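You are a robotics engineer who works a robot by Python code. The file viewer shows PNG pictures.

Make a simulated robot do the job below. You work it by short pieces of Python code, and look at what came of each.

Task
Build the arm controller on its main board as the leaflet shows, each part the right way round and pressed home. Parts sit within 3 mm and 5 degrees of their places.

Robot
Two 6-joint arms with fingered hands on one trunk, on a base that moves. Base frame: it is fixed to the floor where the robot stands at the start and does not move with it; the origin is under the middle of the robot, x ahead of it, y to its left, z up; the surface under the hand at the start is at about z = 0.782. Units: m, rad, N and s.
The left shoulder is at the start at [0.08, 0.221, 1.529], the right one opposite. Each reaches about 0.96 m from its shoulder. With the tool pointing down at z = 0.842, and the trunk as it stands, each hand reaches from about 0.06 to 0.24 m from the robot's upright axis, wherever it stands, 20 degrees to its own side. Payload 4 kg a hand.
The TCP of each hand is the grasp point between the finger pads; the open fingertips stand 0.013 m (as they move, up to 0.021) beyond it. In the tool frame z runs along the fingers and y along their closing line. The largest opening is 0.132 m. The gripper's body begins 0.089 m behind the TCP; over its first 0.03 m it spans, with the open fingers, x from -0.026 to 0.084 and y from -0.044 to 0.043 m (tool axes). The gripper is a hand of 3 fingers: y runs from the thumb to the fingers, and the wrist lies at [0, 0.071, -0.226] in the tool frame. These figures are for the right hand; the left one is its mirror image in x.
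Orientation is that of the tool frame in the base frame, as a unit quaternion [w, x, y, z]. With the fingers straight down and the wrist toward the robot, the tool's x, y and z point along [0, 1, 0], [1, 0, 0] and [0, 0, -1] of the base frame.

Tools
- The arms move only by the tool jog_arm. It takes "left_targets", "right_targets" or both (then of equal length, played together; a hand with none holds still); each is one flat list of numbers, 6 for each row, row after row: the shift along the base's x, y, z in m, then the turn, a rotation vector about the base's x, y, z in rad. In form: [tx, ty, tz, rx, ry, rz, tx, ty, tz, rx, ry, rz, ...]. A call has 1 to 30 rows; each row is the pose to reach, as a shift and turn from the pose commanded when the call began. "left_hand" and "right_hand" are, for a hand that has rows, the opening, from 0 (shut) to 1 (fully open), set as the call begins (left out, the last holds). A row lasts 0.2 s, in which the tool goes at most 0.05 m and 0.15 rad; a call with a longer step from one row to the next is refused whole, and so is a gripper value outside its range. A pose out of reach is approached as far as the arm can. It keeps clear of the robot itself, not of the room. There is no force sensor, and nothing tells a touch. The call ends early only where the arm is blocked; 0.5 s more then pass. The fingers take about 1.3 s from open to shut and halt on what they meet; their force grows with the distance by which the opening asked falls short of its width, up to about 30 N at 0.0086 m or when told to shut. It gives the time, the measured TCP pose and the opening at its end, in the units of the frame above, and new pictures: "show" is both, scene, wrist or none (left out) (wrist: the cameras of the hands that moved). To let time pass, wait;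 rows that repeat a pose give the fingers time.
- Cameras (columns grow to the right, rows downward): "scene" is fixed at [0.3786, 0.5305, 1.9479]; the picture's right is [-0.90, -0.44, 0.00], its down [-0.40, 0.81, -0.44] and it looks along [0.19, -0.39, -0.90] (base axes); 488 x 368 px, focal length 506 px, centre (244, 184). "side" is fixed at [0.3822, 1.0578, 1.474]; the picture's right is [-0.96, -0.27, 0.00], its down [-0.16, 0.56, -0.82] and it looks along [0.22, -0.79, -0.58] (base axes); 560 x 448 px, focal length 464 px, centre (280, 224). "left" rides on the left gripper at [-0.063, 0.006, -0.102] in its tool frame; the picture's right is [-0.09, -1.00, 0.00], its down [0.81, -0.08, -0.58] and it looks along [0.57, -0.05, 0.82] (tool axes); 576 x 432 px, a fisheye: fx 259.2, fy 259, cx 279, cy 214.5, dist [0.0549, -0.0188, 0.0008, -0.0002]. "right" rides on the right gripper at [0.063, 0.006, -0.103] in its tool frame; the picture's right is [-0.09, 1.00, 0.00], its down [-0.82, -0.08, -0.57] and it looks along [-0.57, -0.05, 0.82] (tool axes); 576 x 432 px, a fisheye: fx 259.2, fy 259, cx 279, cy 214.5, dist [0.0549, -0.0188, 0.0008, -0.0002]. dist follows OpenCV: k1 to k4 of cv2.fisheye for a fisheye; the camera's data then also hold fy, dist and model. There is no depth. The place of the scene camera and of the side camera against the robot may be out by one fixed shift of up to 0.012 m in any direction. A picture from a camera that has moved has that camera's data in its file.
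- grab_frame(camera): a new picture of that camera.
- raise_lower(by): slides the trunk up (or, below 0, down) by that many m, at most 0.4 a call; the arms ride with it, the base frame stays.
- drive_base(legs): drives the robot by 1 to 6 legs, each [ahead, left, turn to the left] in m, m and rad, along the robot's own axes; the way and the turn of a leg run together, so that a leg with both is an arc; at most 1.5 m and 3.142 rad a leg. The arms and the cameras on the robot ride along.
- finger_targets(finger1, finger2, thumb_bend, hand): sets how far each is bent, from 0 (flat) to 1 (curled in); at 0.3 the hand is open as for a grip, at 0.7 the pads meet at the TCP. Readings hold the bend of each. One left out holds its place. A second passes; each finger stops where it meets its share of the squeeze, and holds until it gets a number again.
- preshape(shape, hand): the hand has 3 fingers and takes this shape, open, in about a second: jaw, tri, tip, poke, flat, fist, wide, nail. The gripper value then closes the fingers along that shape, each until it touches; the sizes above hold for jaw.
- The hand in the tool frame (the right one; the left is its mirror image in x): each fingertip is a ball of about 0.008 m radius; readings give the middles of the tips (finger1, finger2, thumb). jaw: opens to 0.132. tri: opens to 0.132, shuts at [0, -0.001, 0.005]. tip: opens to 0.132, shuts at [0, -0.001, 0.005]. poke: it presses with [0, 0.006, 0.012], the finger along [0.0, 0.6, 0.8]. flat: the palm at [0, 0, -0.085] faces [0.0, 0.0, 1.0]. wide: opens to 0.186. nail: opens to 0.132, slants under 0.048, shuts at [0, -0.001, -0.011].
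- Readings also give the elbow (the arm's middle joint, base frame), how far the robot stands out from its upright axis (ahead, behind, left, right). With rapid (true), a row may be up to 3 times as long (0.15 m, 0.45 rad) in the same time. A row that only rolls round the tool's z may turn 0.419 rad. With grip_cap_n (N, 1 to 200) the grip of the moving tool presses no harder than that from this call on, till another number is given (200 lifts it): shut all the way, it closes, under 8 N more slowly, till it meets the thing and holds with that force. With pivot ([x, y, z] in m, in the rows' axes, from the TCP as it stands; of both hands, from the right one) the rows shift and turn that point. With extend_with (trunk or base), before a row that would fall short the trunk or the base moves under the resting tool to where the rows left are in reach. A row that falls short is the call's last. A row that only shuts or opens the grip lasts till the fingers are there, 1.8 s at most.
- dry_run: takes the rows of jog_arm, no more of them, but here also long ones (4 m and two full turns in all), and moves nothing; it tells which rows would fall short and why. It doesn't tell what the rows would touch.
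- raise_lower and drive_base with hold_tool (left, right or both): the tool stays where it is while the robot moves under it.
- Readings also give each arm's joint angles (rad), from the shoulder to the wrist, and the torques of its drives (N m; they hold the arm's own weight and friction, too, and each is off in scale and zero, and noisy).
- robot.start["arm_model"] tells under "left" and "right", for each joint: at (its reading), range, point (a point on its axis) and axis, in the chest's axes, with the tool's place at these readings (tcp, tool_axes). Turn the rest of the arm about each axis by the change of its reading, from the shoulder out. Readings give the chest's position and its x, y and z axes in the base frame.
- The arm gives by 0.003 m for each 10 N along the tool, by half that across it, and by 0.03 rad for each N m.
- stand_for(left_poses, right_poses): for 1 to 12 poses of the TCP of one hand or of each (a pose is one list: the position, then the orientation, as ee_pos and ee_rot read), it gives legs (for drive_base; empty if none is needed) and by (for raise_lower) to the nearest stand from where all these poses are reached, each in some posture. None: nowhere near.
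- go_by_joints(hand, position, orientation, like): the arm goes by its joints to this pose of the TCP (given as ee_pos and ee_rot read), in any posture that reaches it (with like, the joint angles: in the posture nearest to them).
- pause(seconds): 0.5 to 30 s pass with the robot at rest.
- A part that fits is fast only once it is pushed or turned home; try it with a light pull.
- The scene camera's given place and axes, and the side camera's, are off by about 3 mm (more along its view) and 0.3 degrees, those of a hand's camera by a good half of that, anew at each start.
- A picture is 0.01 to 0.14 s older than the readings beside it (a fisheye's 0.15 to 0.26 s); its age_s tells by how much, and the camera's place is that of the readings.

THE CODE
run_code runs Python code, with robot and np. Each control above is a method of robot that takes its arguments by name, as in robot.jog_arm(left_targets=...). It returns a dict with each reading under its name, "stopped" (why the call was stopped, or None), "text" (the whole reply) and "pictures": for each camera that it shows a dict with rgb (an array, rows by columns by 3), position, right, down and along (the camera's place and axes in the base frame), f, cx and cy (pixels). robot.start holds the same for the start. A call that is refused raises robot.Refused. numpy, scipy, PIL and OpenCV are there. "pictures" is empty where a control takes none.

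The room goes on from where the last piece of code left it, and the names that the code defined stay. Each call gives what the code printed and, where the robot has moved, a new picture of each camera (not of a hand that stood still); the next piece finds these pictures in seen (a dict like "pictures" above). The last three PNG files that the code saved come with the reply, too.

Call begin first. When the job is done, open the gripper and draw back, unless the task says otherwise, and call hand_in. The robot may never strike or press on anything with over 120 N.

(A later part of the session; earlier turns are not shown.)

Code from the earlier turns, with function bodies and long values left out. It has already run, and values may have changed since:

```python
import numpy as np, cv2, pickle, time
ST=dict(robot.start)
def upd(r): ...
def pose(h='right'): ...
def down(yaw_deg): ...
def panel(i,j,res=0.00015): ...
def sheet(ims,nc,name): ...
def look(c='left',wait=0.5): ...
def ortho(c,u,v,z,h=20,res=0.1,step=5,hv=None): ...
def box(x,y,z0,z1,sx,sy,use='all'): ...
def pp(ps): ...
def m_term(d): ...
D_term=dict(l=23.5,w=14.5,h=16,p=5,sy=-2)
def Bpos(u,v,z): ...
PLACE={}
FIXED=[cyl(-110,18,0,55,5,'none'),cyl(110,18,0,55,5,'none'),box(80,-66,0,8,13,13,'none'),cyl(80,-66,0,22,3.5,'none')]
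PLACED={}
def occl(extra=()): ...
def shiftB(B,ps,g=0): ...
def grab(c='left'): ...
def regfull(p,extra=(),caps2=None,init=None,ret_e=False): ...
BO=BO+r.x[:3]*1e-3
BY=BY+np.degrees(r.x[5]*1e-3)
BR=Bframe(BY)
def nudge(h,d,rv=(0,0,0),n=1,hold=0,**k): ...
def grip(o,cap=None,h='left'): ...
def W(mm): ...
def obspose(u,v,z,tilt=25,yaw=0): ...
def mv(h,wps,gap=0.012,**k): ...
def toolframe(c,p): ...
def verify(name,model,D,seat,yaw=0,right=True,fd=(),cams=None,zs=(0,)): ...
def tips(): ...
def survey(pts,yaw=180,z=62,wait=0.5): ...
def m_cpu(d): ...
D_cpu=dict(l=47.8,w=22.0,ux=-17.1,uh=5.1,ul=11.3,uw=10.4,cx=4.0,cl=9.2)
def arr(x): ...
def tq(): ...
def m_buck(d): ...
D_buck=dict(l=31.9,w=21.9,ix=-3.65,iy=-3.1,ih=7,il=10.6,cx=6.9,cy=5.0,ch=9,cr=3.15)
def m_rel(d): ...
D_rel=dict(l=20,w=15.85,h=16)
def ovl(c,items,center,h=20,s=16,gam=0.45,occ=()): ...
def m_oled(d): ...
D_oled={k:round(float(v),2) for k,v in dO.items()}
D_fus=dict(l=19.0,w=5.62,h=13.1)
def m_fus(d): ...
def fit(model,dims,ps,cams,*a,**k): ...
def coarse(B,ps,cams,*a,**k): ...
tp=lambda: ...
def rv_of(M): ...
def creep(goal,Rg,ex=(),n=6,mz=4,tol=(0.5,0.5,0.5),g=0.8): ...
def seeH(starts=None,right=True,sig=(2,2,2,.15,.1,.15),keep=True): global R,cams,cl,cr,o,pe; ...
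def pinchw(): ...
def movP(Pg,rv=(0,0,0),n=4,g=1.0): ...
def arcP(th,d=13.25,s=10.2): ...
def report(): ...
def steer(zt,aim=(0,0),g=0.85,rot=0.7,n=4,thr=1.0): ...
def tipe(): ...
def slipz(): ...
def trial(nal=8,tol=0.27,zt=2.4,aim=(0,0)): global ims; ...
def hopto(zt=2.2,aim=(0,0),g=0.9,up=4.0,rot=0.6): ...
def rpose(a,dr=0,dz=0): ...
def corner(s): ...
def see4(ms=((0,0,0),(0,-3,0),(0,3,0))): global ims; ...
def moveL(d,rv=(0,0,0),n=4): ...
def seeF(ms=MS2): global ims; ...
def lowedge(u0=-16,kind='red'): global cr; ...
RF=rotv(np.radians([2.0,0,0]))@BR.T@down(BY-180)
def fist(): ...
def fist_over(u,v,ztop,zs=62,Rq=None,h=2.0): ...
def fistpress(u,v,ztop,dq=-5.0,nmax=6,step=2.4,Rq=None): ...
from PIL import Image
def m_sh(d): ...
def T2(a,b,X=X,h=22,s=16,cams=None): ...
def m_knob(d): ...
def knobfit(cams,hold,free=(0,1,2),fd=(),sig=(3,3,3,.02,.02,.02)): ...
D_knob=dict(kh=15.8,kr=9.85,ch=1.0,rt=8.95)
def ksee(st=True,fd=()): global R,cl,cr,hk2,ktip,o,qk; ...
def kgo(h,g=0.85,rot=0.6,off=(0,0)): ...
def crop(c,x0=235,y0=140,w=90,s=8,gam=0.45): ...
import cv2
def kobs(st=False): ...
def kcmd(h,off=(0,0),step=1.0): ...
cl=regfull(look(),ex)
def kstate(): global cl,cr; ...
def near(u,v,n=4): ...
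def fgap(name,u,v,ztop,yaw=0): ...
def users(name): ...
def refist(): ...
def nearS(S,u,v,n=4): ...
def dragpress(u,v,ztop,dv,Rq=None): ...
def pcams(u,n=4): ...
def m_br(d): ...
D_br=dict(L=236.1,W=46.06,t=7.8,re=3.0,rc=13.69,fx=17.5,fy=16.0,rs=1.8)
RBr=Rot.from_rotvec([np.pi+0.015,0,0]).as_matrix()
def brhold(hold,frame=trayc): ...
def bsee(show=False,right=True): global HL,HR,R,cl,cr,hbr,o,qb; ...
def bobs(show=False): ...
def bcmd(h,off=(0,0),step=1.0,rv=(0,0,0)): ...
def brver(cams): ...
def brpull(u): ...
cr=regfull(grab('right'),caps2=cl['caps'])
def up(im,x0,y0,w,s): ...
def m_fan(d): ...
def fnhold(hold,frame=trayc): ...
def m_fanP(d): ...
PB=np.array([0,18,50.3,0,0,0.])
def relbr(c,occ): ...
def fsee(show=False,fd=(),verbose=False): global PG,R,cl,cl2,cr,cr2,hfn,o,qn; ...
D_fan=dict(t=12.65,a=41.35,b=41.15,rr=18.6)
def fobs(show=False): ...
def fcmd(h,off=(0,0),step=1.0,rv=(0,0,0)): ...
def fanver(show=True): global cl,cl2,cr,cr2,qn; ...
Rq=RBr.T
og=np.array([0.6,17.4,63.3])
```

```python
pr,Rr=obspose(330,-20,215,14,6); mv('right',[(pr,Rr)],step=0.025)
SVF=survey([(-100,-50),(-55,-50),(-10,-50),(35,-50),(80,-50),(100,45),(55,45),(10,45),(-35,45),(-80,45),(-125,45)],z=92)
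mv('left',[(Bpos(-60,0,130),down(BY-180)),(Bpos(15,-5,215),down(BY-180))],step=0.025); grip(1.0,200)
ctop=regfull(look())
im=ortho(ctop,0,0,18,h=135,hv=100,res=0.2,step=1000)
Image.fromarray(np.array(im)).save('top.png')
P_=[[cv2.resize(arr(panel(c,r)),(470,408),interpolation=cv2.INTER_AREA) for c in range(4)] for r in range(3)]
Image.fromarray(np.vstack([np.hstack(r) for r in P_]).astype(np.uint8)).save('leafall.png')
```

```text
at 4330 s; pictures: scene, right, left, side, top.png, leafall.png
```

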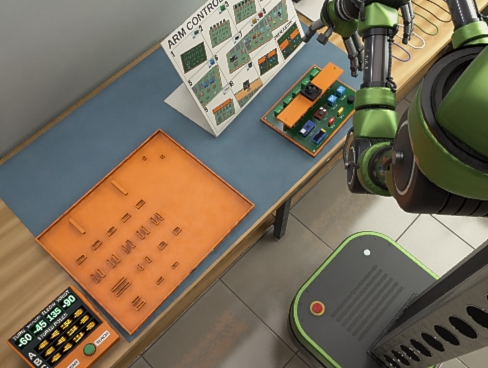

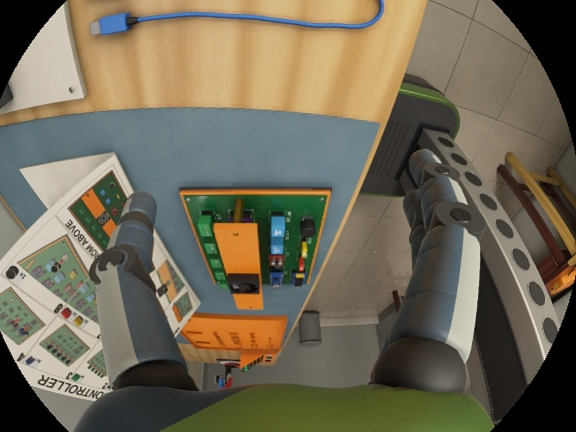

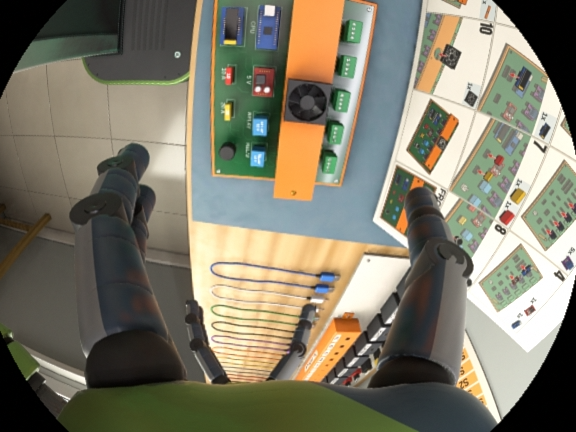

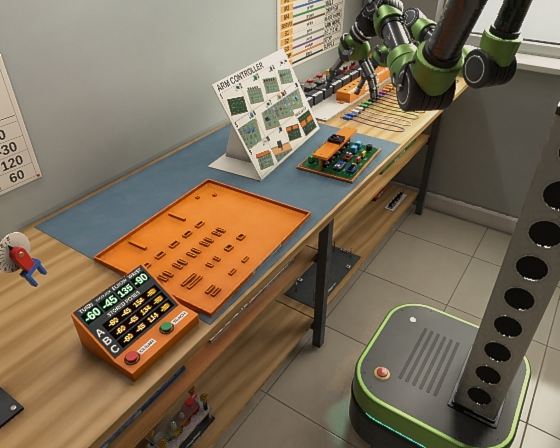

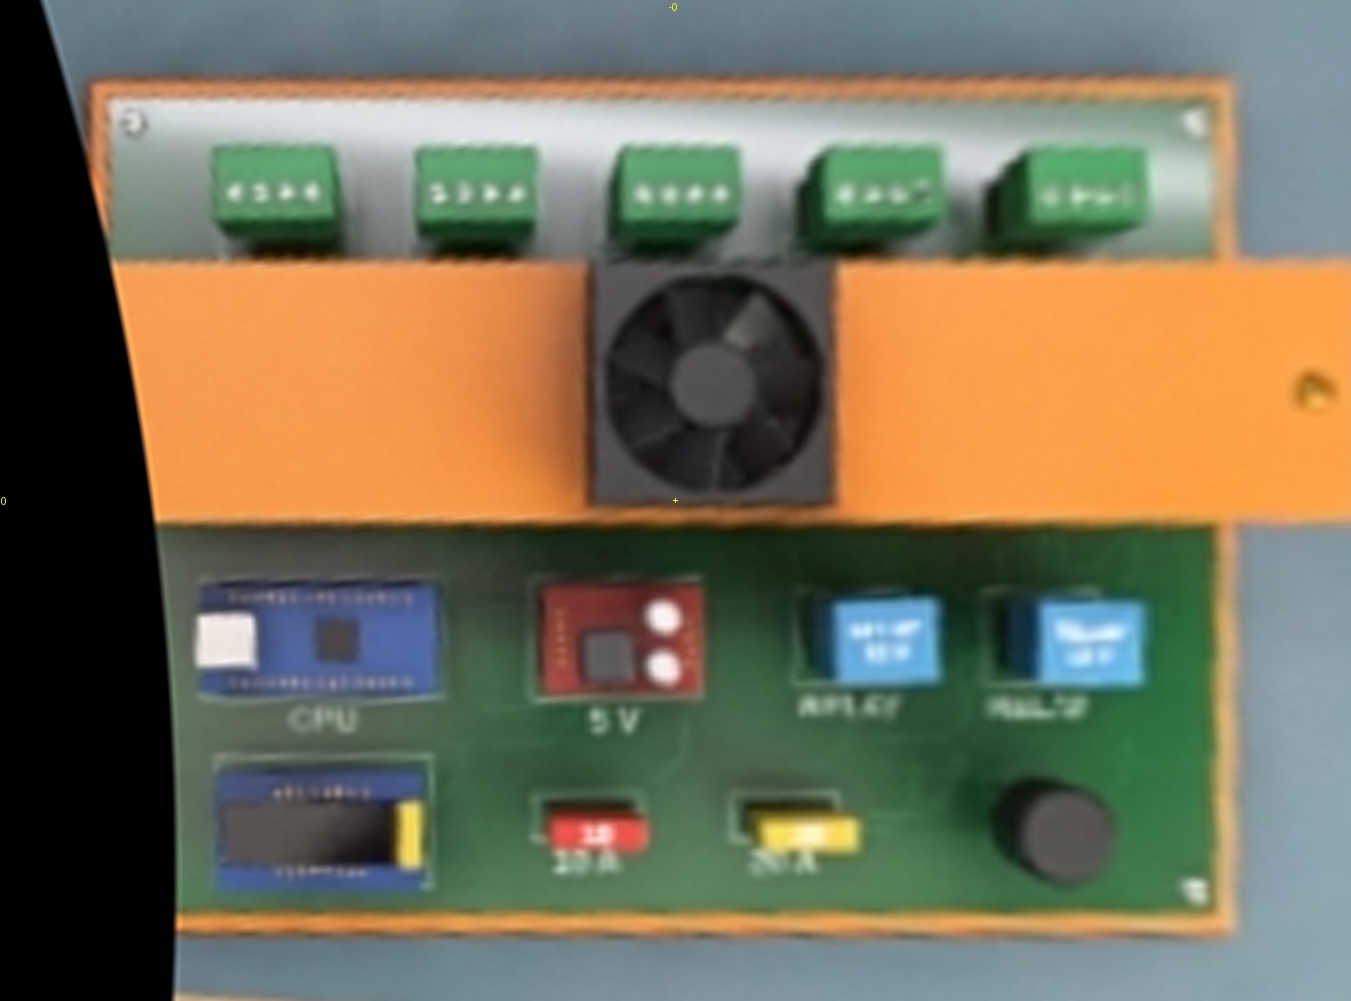

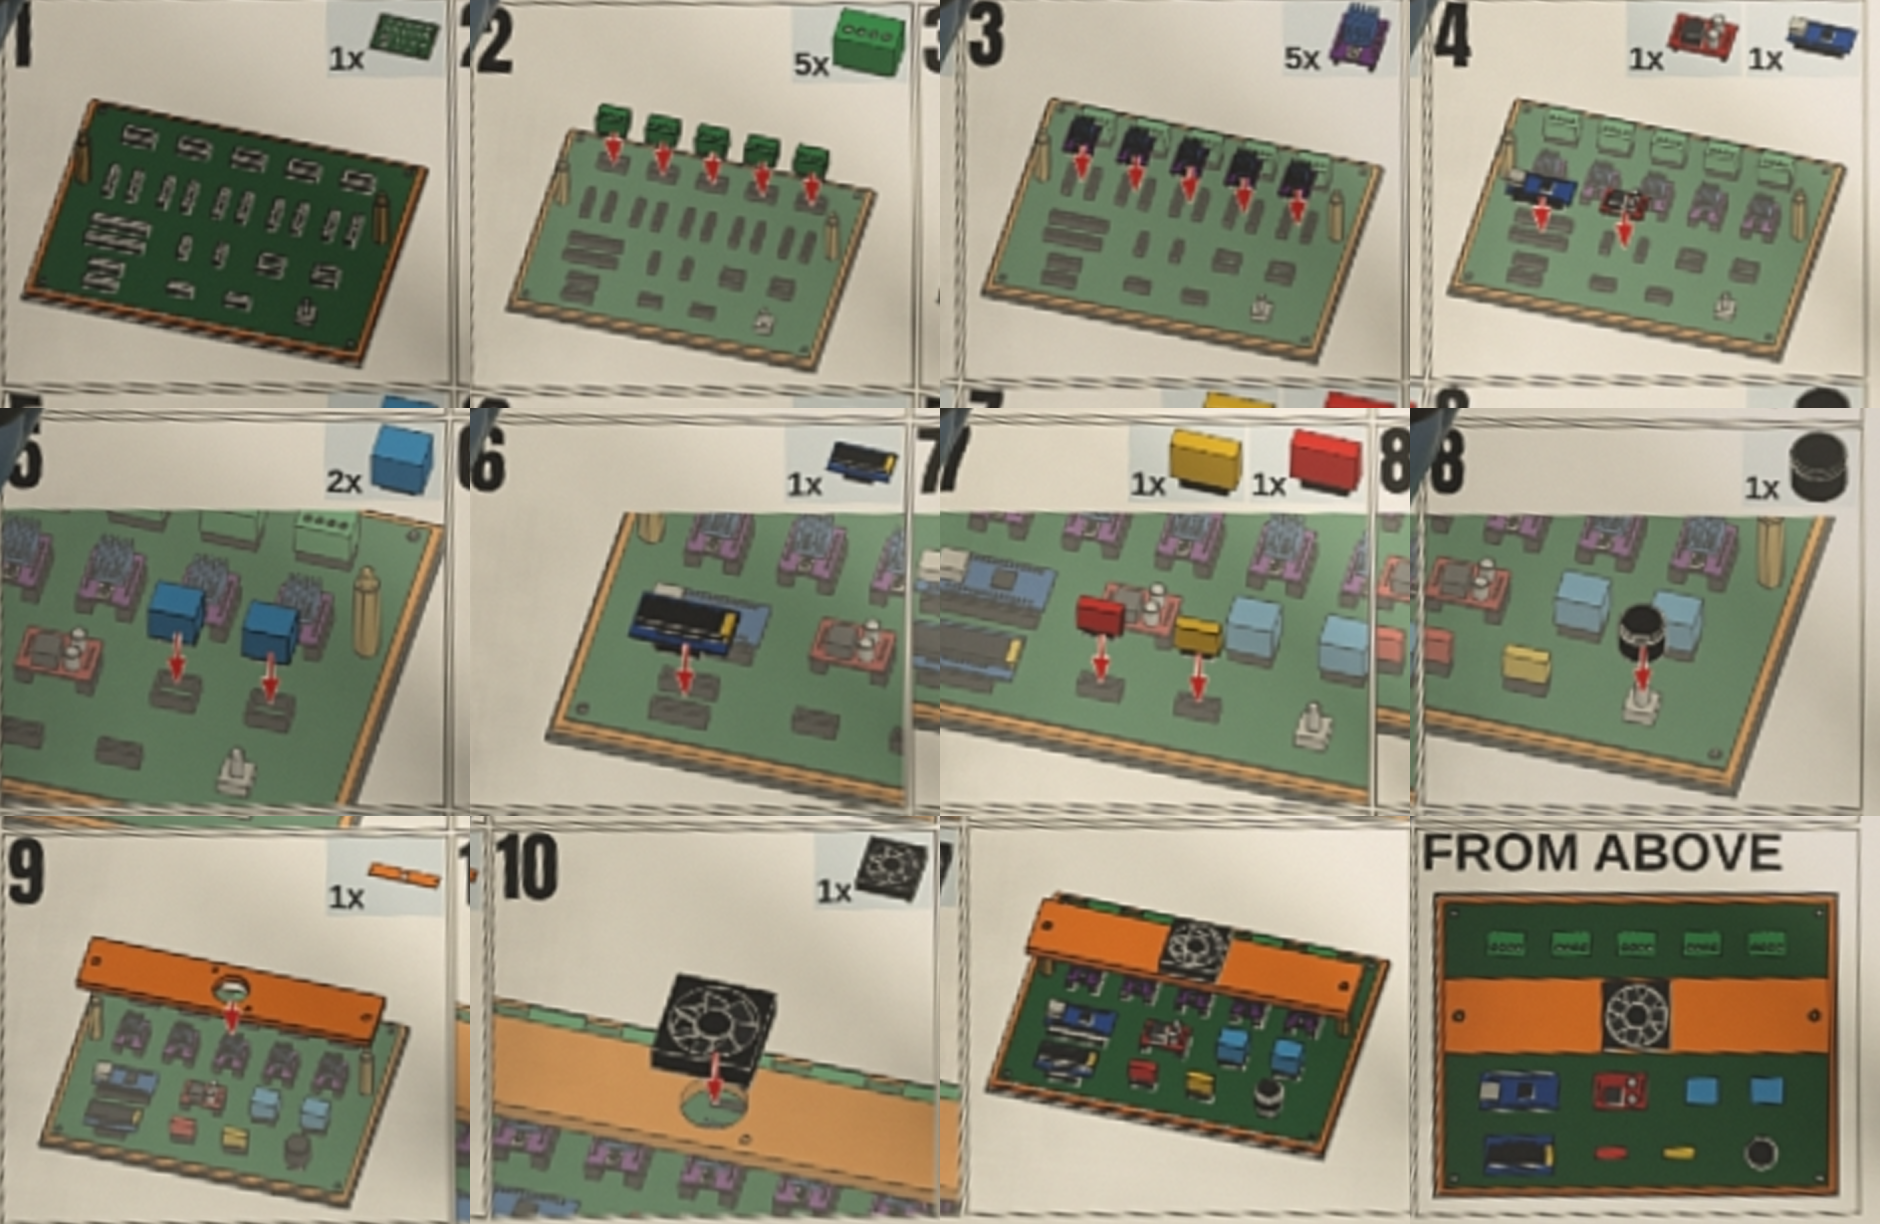

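```python
for i in range(5): verify('t%d'%i,m_term,D_term,24.1,cams=nearS(SVF,*PLACE['t%d'%i]))
for n,m,D_,s in[('cpu',m_cpu,D_cpu,12.6),('buck',m_buck,D_buck,12.6),('oled',m_oled,D_oled,12.6),('r0',m_rel,D_rel,24),('r1',m_rel,D_rel,24),('f0',m_fus,D_fus,21.3),('f1',m_fus,D_fus,21.3)]:
    verify(n,m,D_,s,cams=nearS(SVF,*PLACE[n]))
keep=PLACED.pop('knob'); keepF=list(FIXED); FIXED[:]=[b for b in FIXED if np.hypot(b['c'][0]-76,b['c'][1]+66)>1]
p0=np.r_[PLACE['knob'],24.2,0,0,0]; q,d,inf=fit(m_knob,D_knob,p0,SVF[1:5],free=(0,1,2,3,4),sig=(2,2,3,.03,.03,.03),occ=occl(),srchs=(1.5,1.2,1)); print('knob off',pp(q-p0),inf); PLACED['knob']=keep; FIXED[:]=keepF
brver(SVF[5:])
p0=np.array([0,18,62.4,0,0,0.]); q,d,inf=fit(m_fan,D_fan,p0,[SVF[i] for i in(1,2,3,7,8,9)],free=(0,1,2,3,4,5),sig=(3,3,3,.05,.05,.05),srchs=(2,1.3,1)); print('fan off',pp(q-p0),inf)
s0=robot.start['pictures']; now={k:robot.grab_frame(camera=k)['pictures'][k]['rgb'] for k in('scene','side')}
Image.fromarray(np.vstack([np.hstack([cv2.resize(np.array(x).astype(np.uint8),(900,680 if k=='scene' else 720)) for x in(s0[k]['rgb'],now[k])]) for k in('scene','side')])).save('cmp.png')
```

```text
VERIFY t0 off [0.37 0.47 -0.90 | -1.9 -1.2 0.3] {'n': 700, 'inl': 0.71, 'med': 0.22} sc 0.65 
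VERIFY t1 off [0.38 0.33 -0.72 | -1.4 -0.6 0.1] {'n': 686, 'inl': 0.71, 'med': 0.25} sc 0.65 
VERIFY t2 off [0.45 0.41 -0.67 | -1.9 -0.7 -0.2] {'n': 601, 'inl': 0.75, 'med': 0.26} sc 0.66 
VERIFY t3 off [0.50 0.34 -0.80 | -1.7 -0.2 0.0] {'n': 644, 'inl': 0.76, 'med': 0.24} sc 0.67 
VERIFY t4 off [0.23 -0.01 -0.11 | -0.4 -0.1 -0.1] {'n': 736, 'inl': 0.76, 'med': 0.25} sc 0.67 
VERIFY cpu off [-0.00 0.04 -0.01 | -1.3 -1.2 -0.4] {'n': 1328, 'inl': 0.8, 'med': 0.21} sc 0.74 
VERIFY buck off [0.02 -0.06 0.39 | 0.5 -0.9 0.3] {'n': 1107, 'inl': 0.75, 'med': 0.23} sc 0.71 
VERIFY oled off [0.36 -0.00 -0.48 | -0.2 -0.6 0.3] {'n': 1355, 'inl': 0.76, 'med': 0.25} sc 0.68 
VERIFY r0 off [0.36 0.41 0.78 | -0.6 0.7 1.2] {'n': 600, 'inl': 0.79, 'med': 0.23} sc 0.72 
VERIFY r1 off [0.25 0.03 0.66 | 0.2 0.8 -2.2] {'n': 601, 'inl': 0.83, 'med': 0.2} sc 0.75 
VERIFY f0 off [0.36 0.08 0.47 | -2.2 -0.1 0.4] {'n': 412, 'inl': 0.6, 'med': 0.28} sc 0.58 
VERIFY f1 off [0.04 0.17 0.52 | -1.3 0.6 -0.4] {'n': 407, 'inl': 0.69, 'med': 0.18} sc 0.66 
knob off [-0.03 0.06 0.18 | -0.3 -0.4 0.0] {'n': 784, 'inl': 0.75, 'med': 0.19}
bridge [-0.28 18.23 50.69 | -0.8 -0.1 -0.0] ends z [np.float64(50.46), np.float64(50.93)] {'n': 3369, 'inl': 0.93, 'med': 0.17}
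fan off [0.01 -0.06 0.05 | 0.2 0.0 0.1] {'n': 2492, 'inl': 0.76, 'med': 0.27}
at 4330 s; pictures: cmp.png
```

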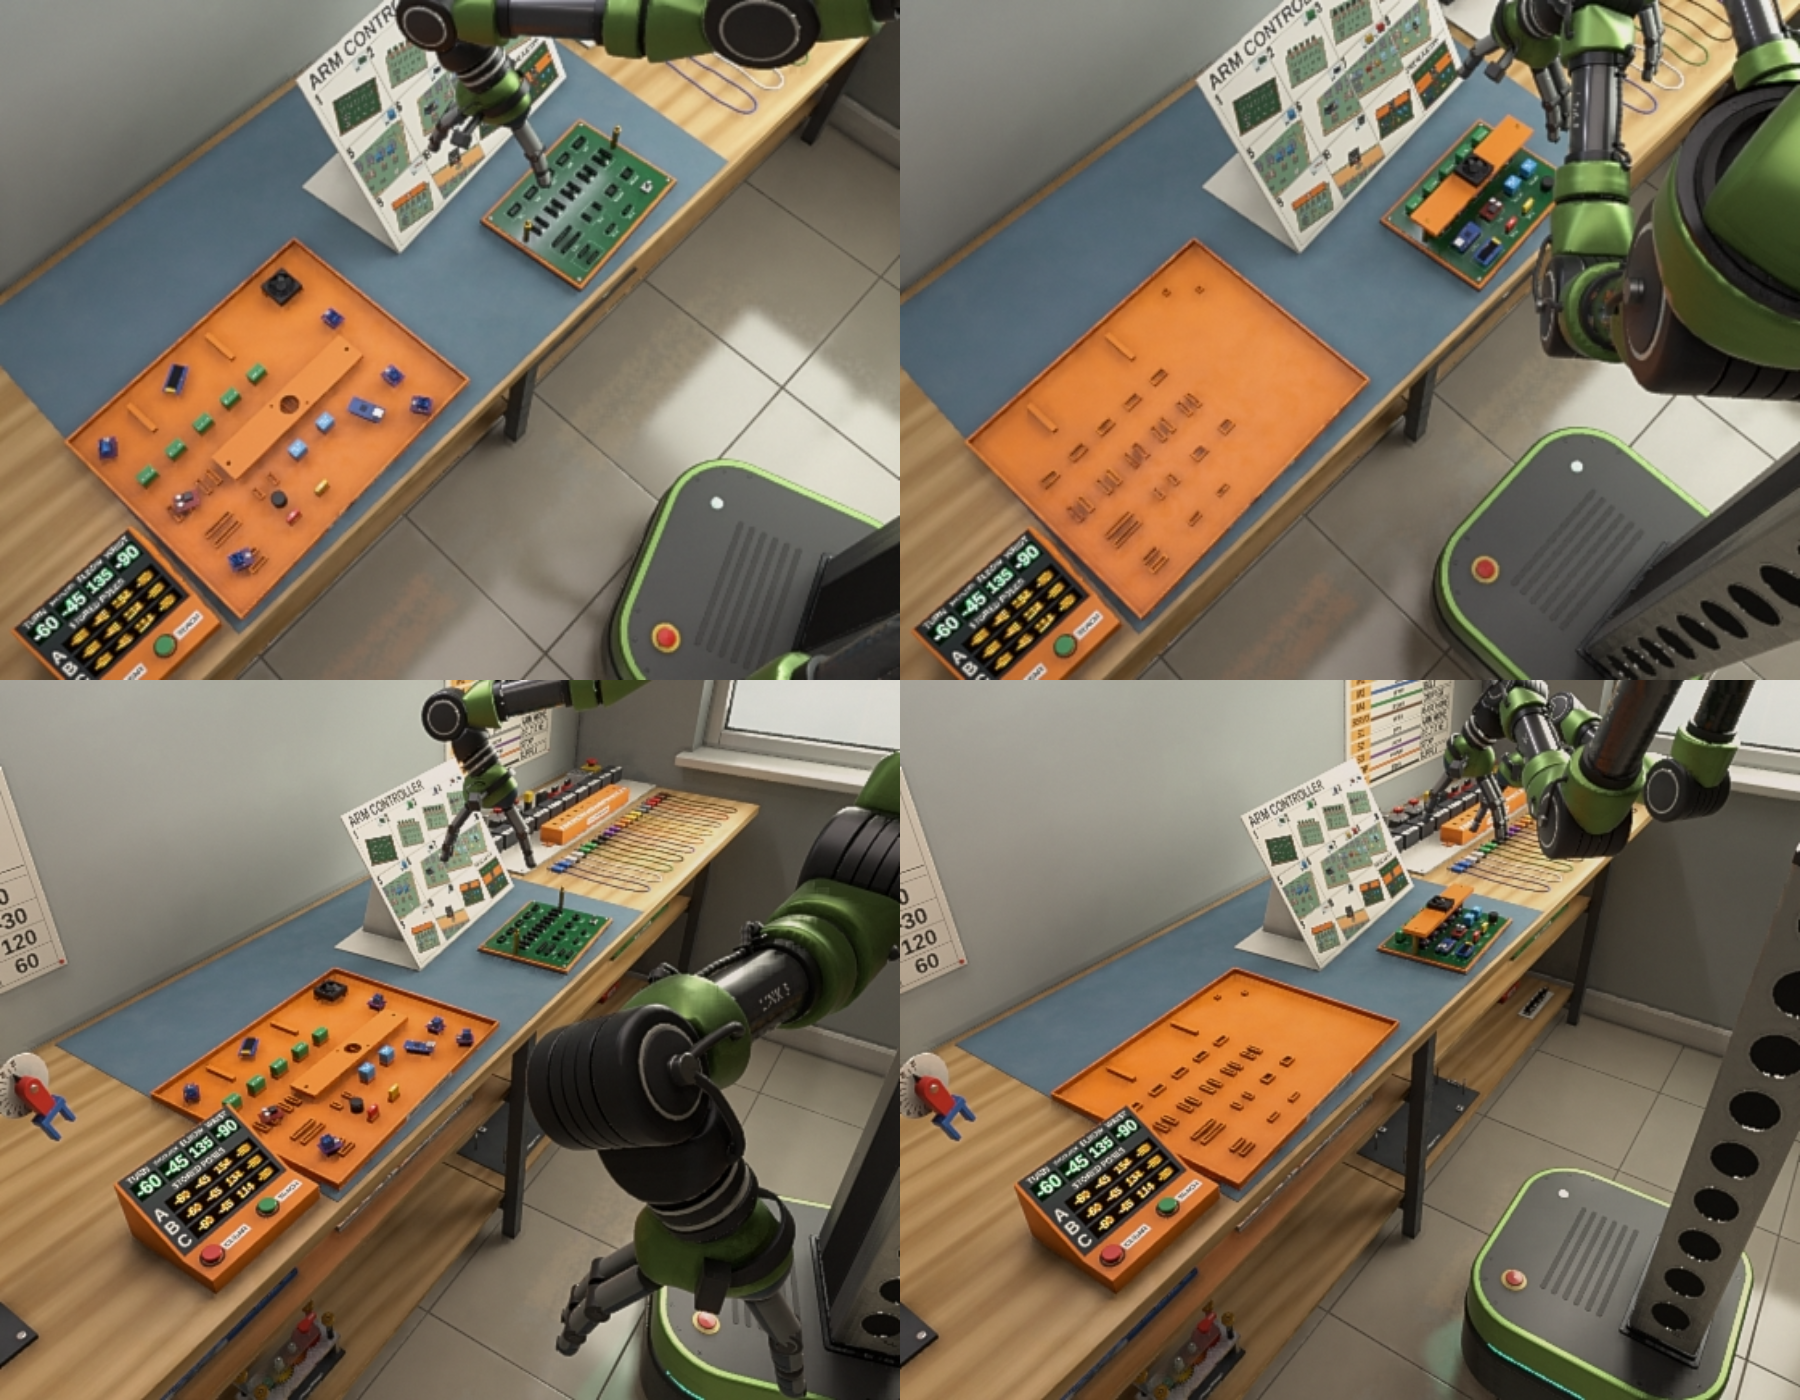

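```python
p,R0=pose('right'); mv('right',[(p+BR@np.array([0,-0.06,0.07]),R0)],step=0.02)
p,R0=pose('left'); mv('left',[(p+BR@np.array([-0.08,-0.09,0.0]),R0)],step=0.02)
upd(robot.pause(seconds=3))
for h in('left','right'): print(h,(BR.T@(pose(h)[0]-BO)*1000).round(0),ST[h+'_grip_width'])
```

```text
left [-65. -96. 215.] 0.1318
right [244. -84. 202.] 0.1317
at 4337 s; pictures: scene, right, left, side
```

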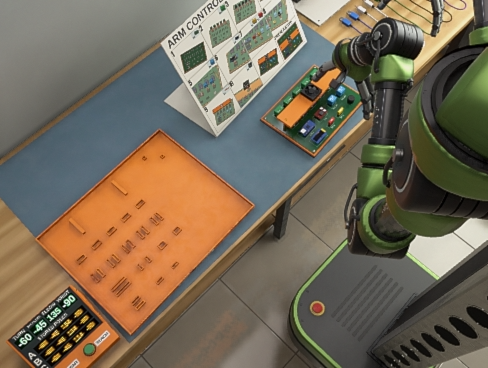

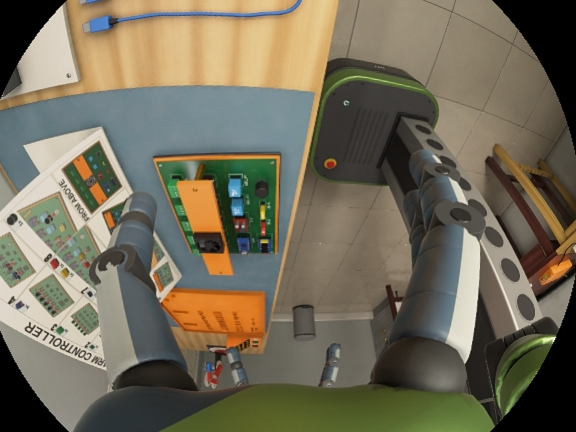

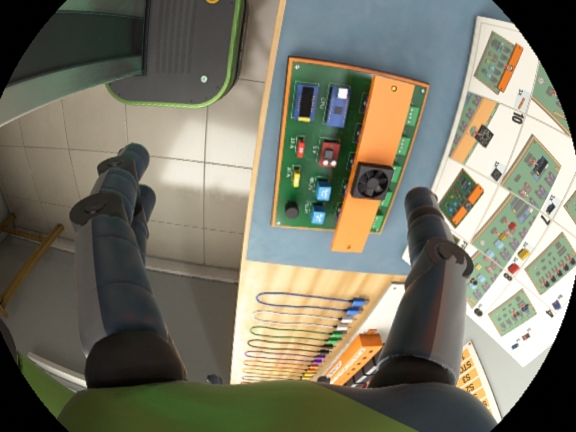

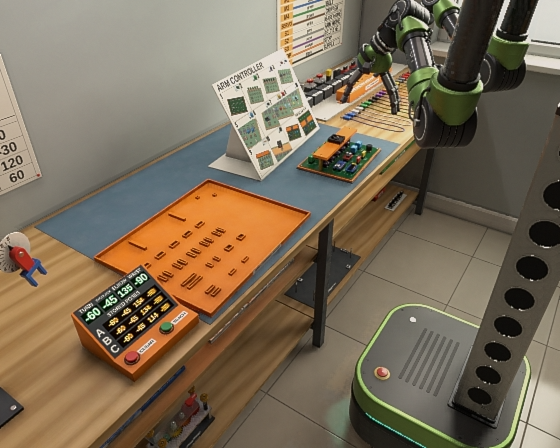

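Request:
hand_in()

```text
Handed in.
```

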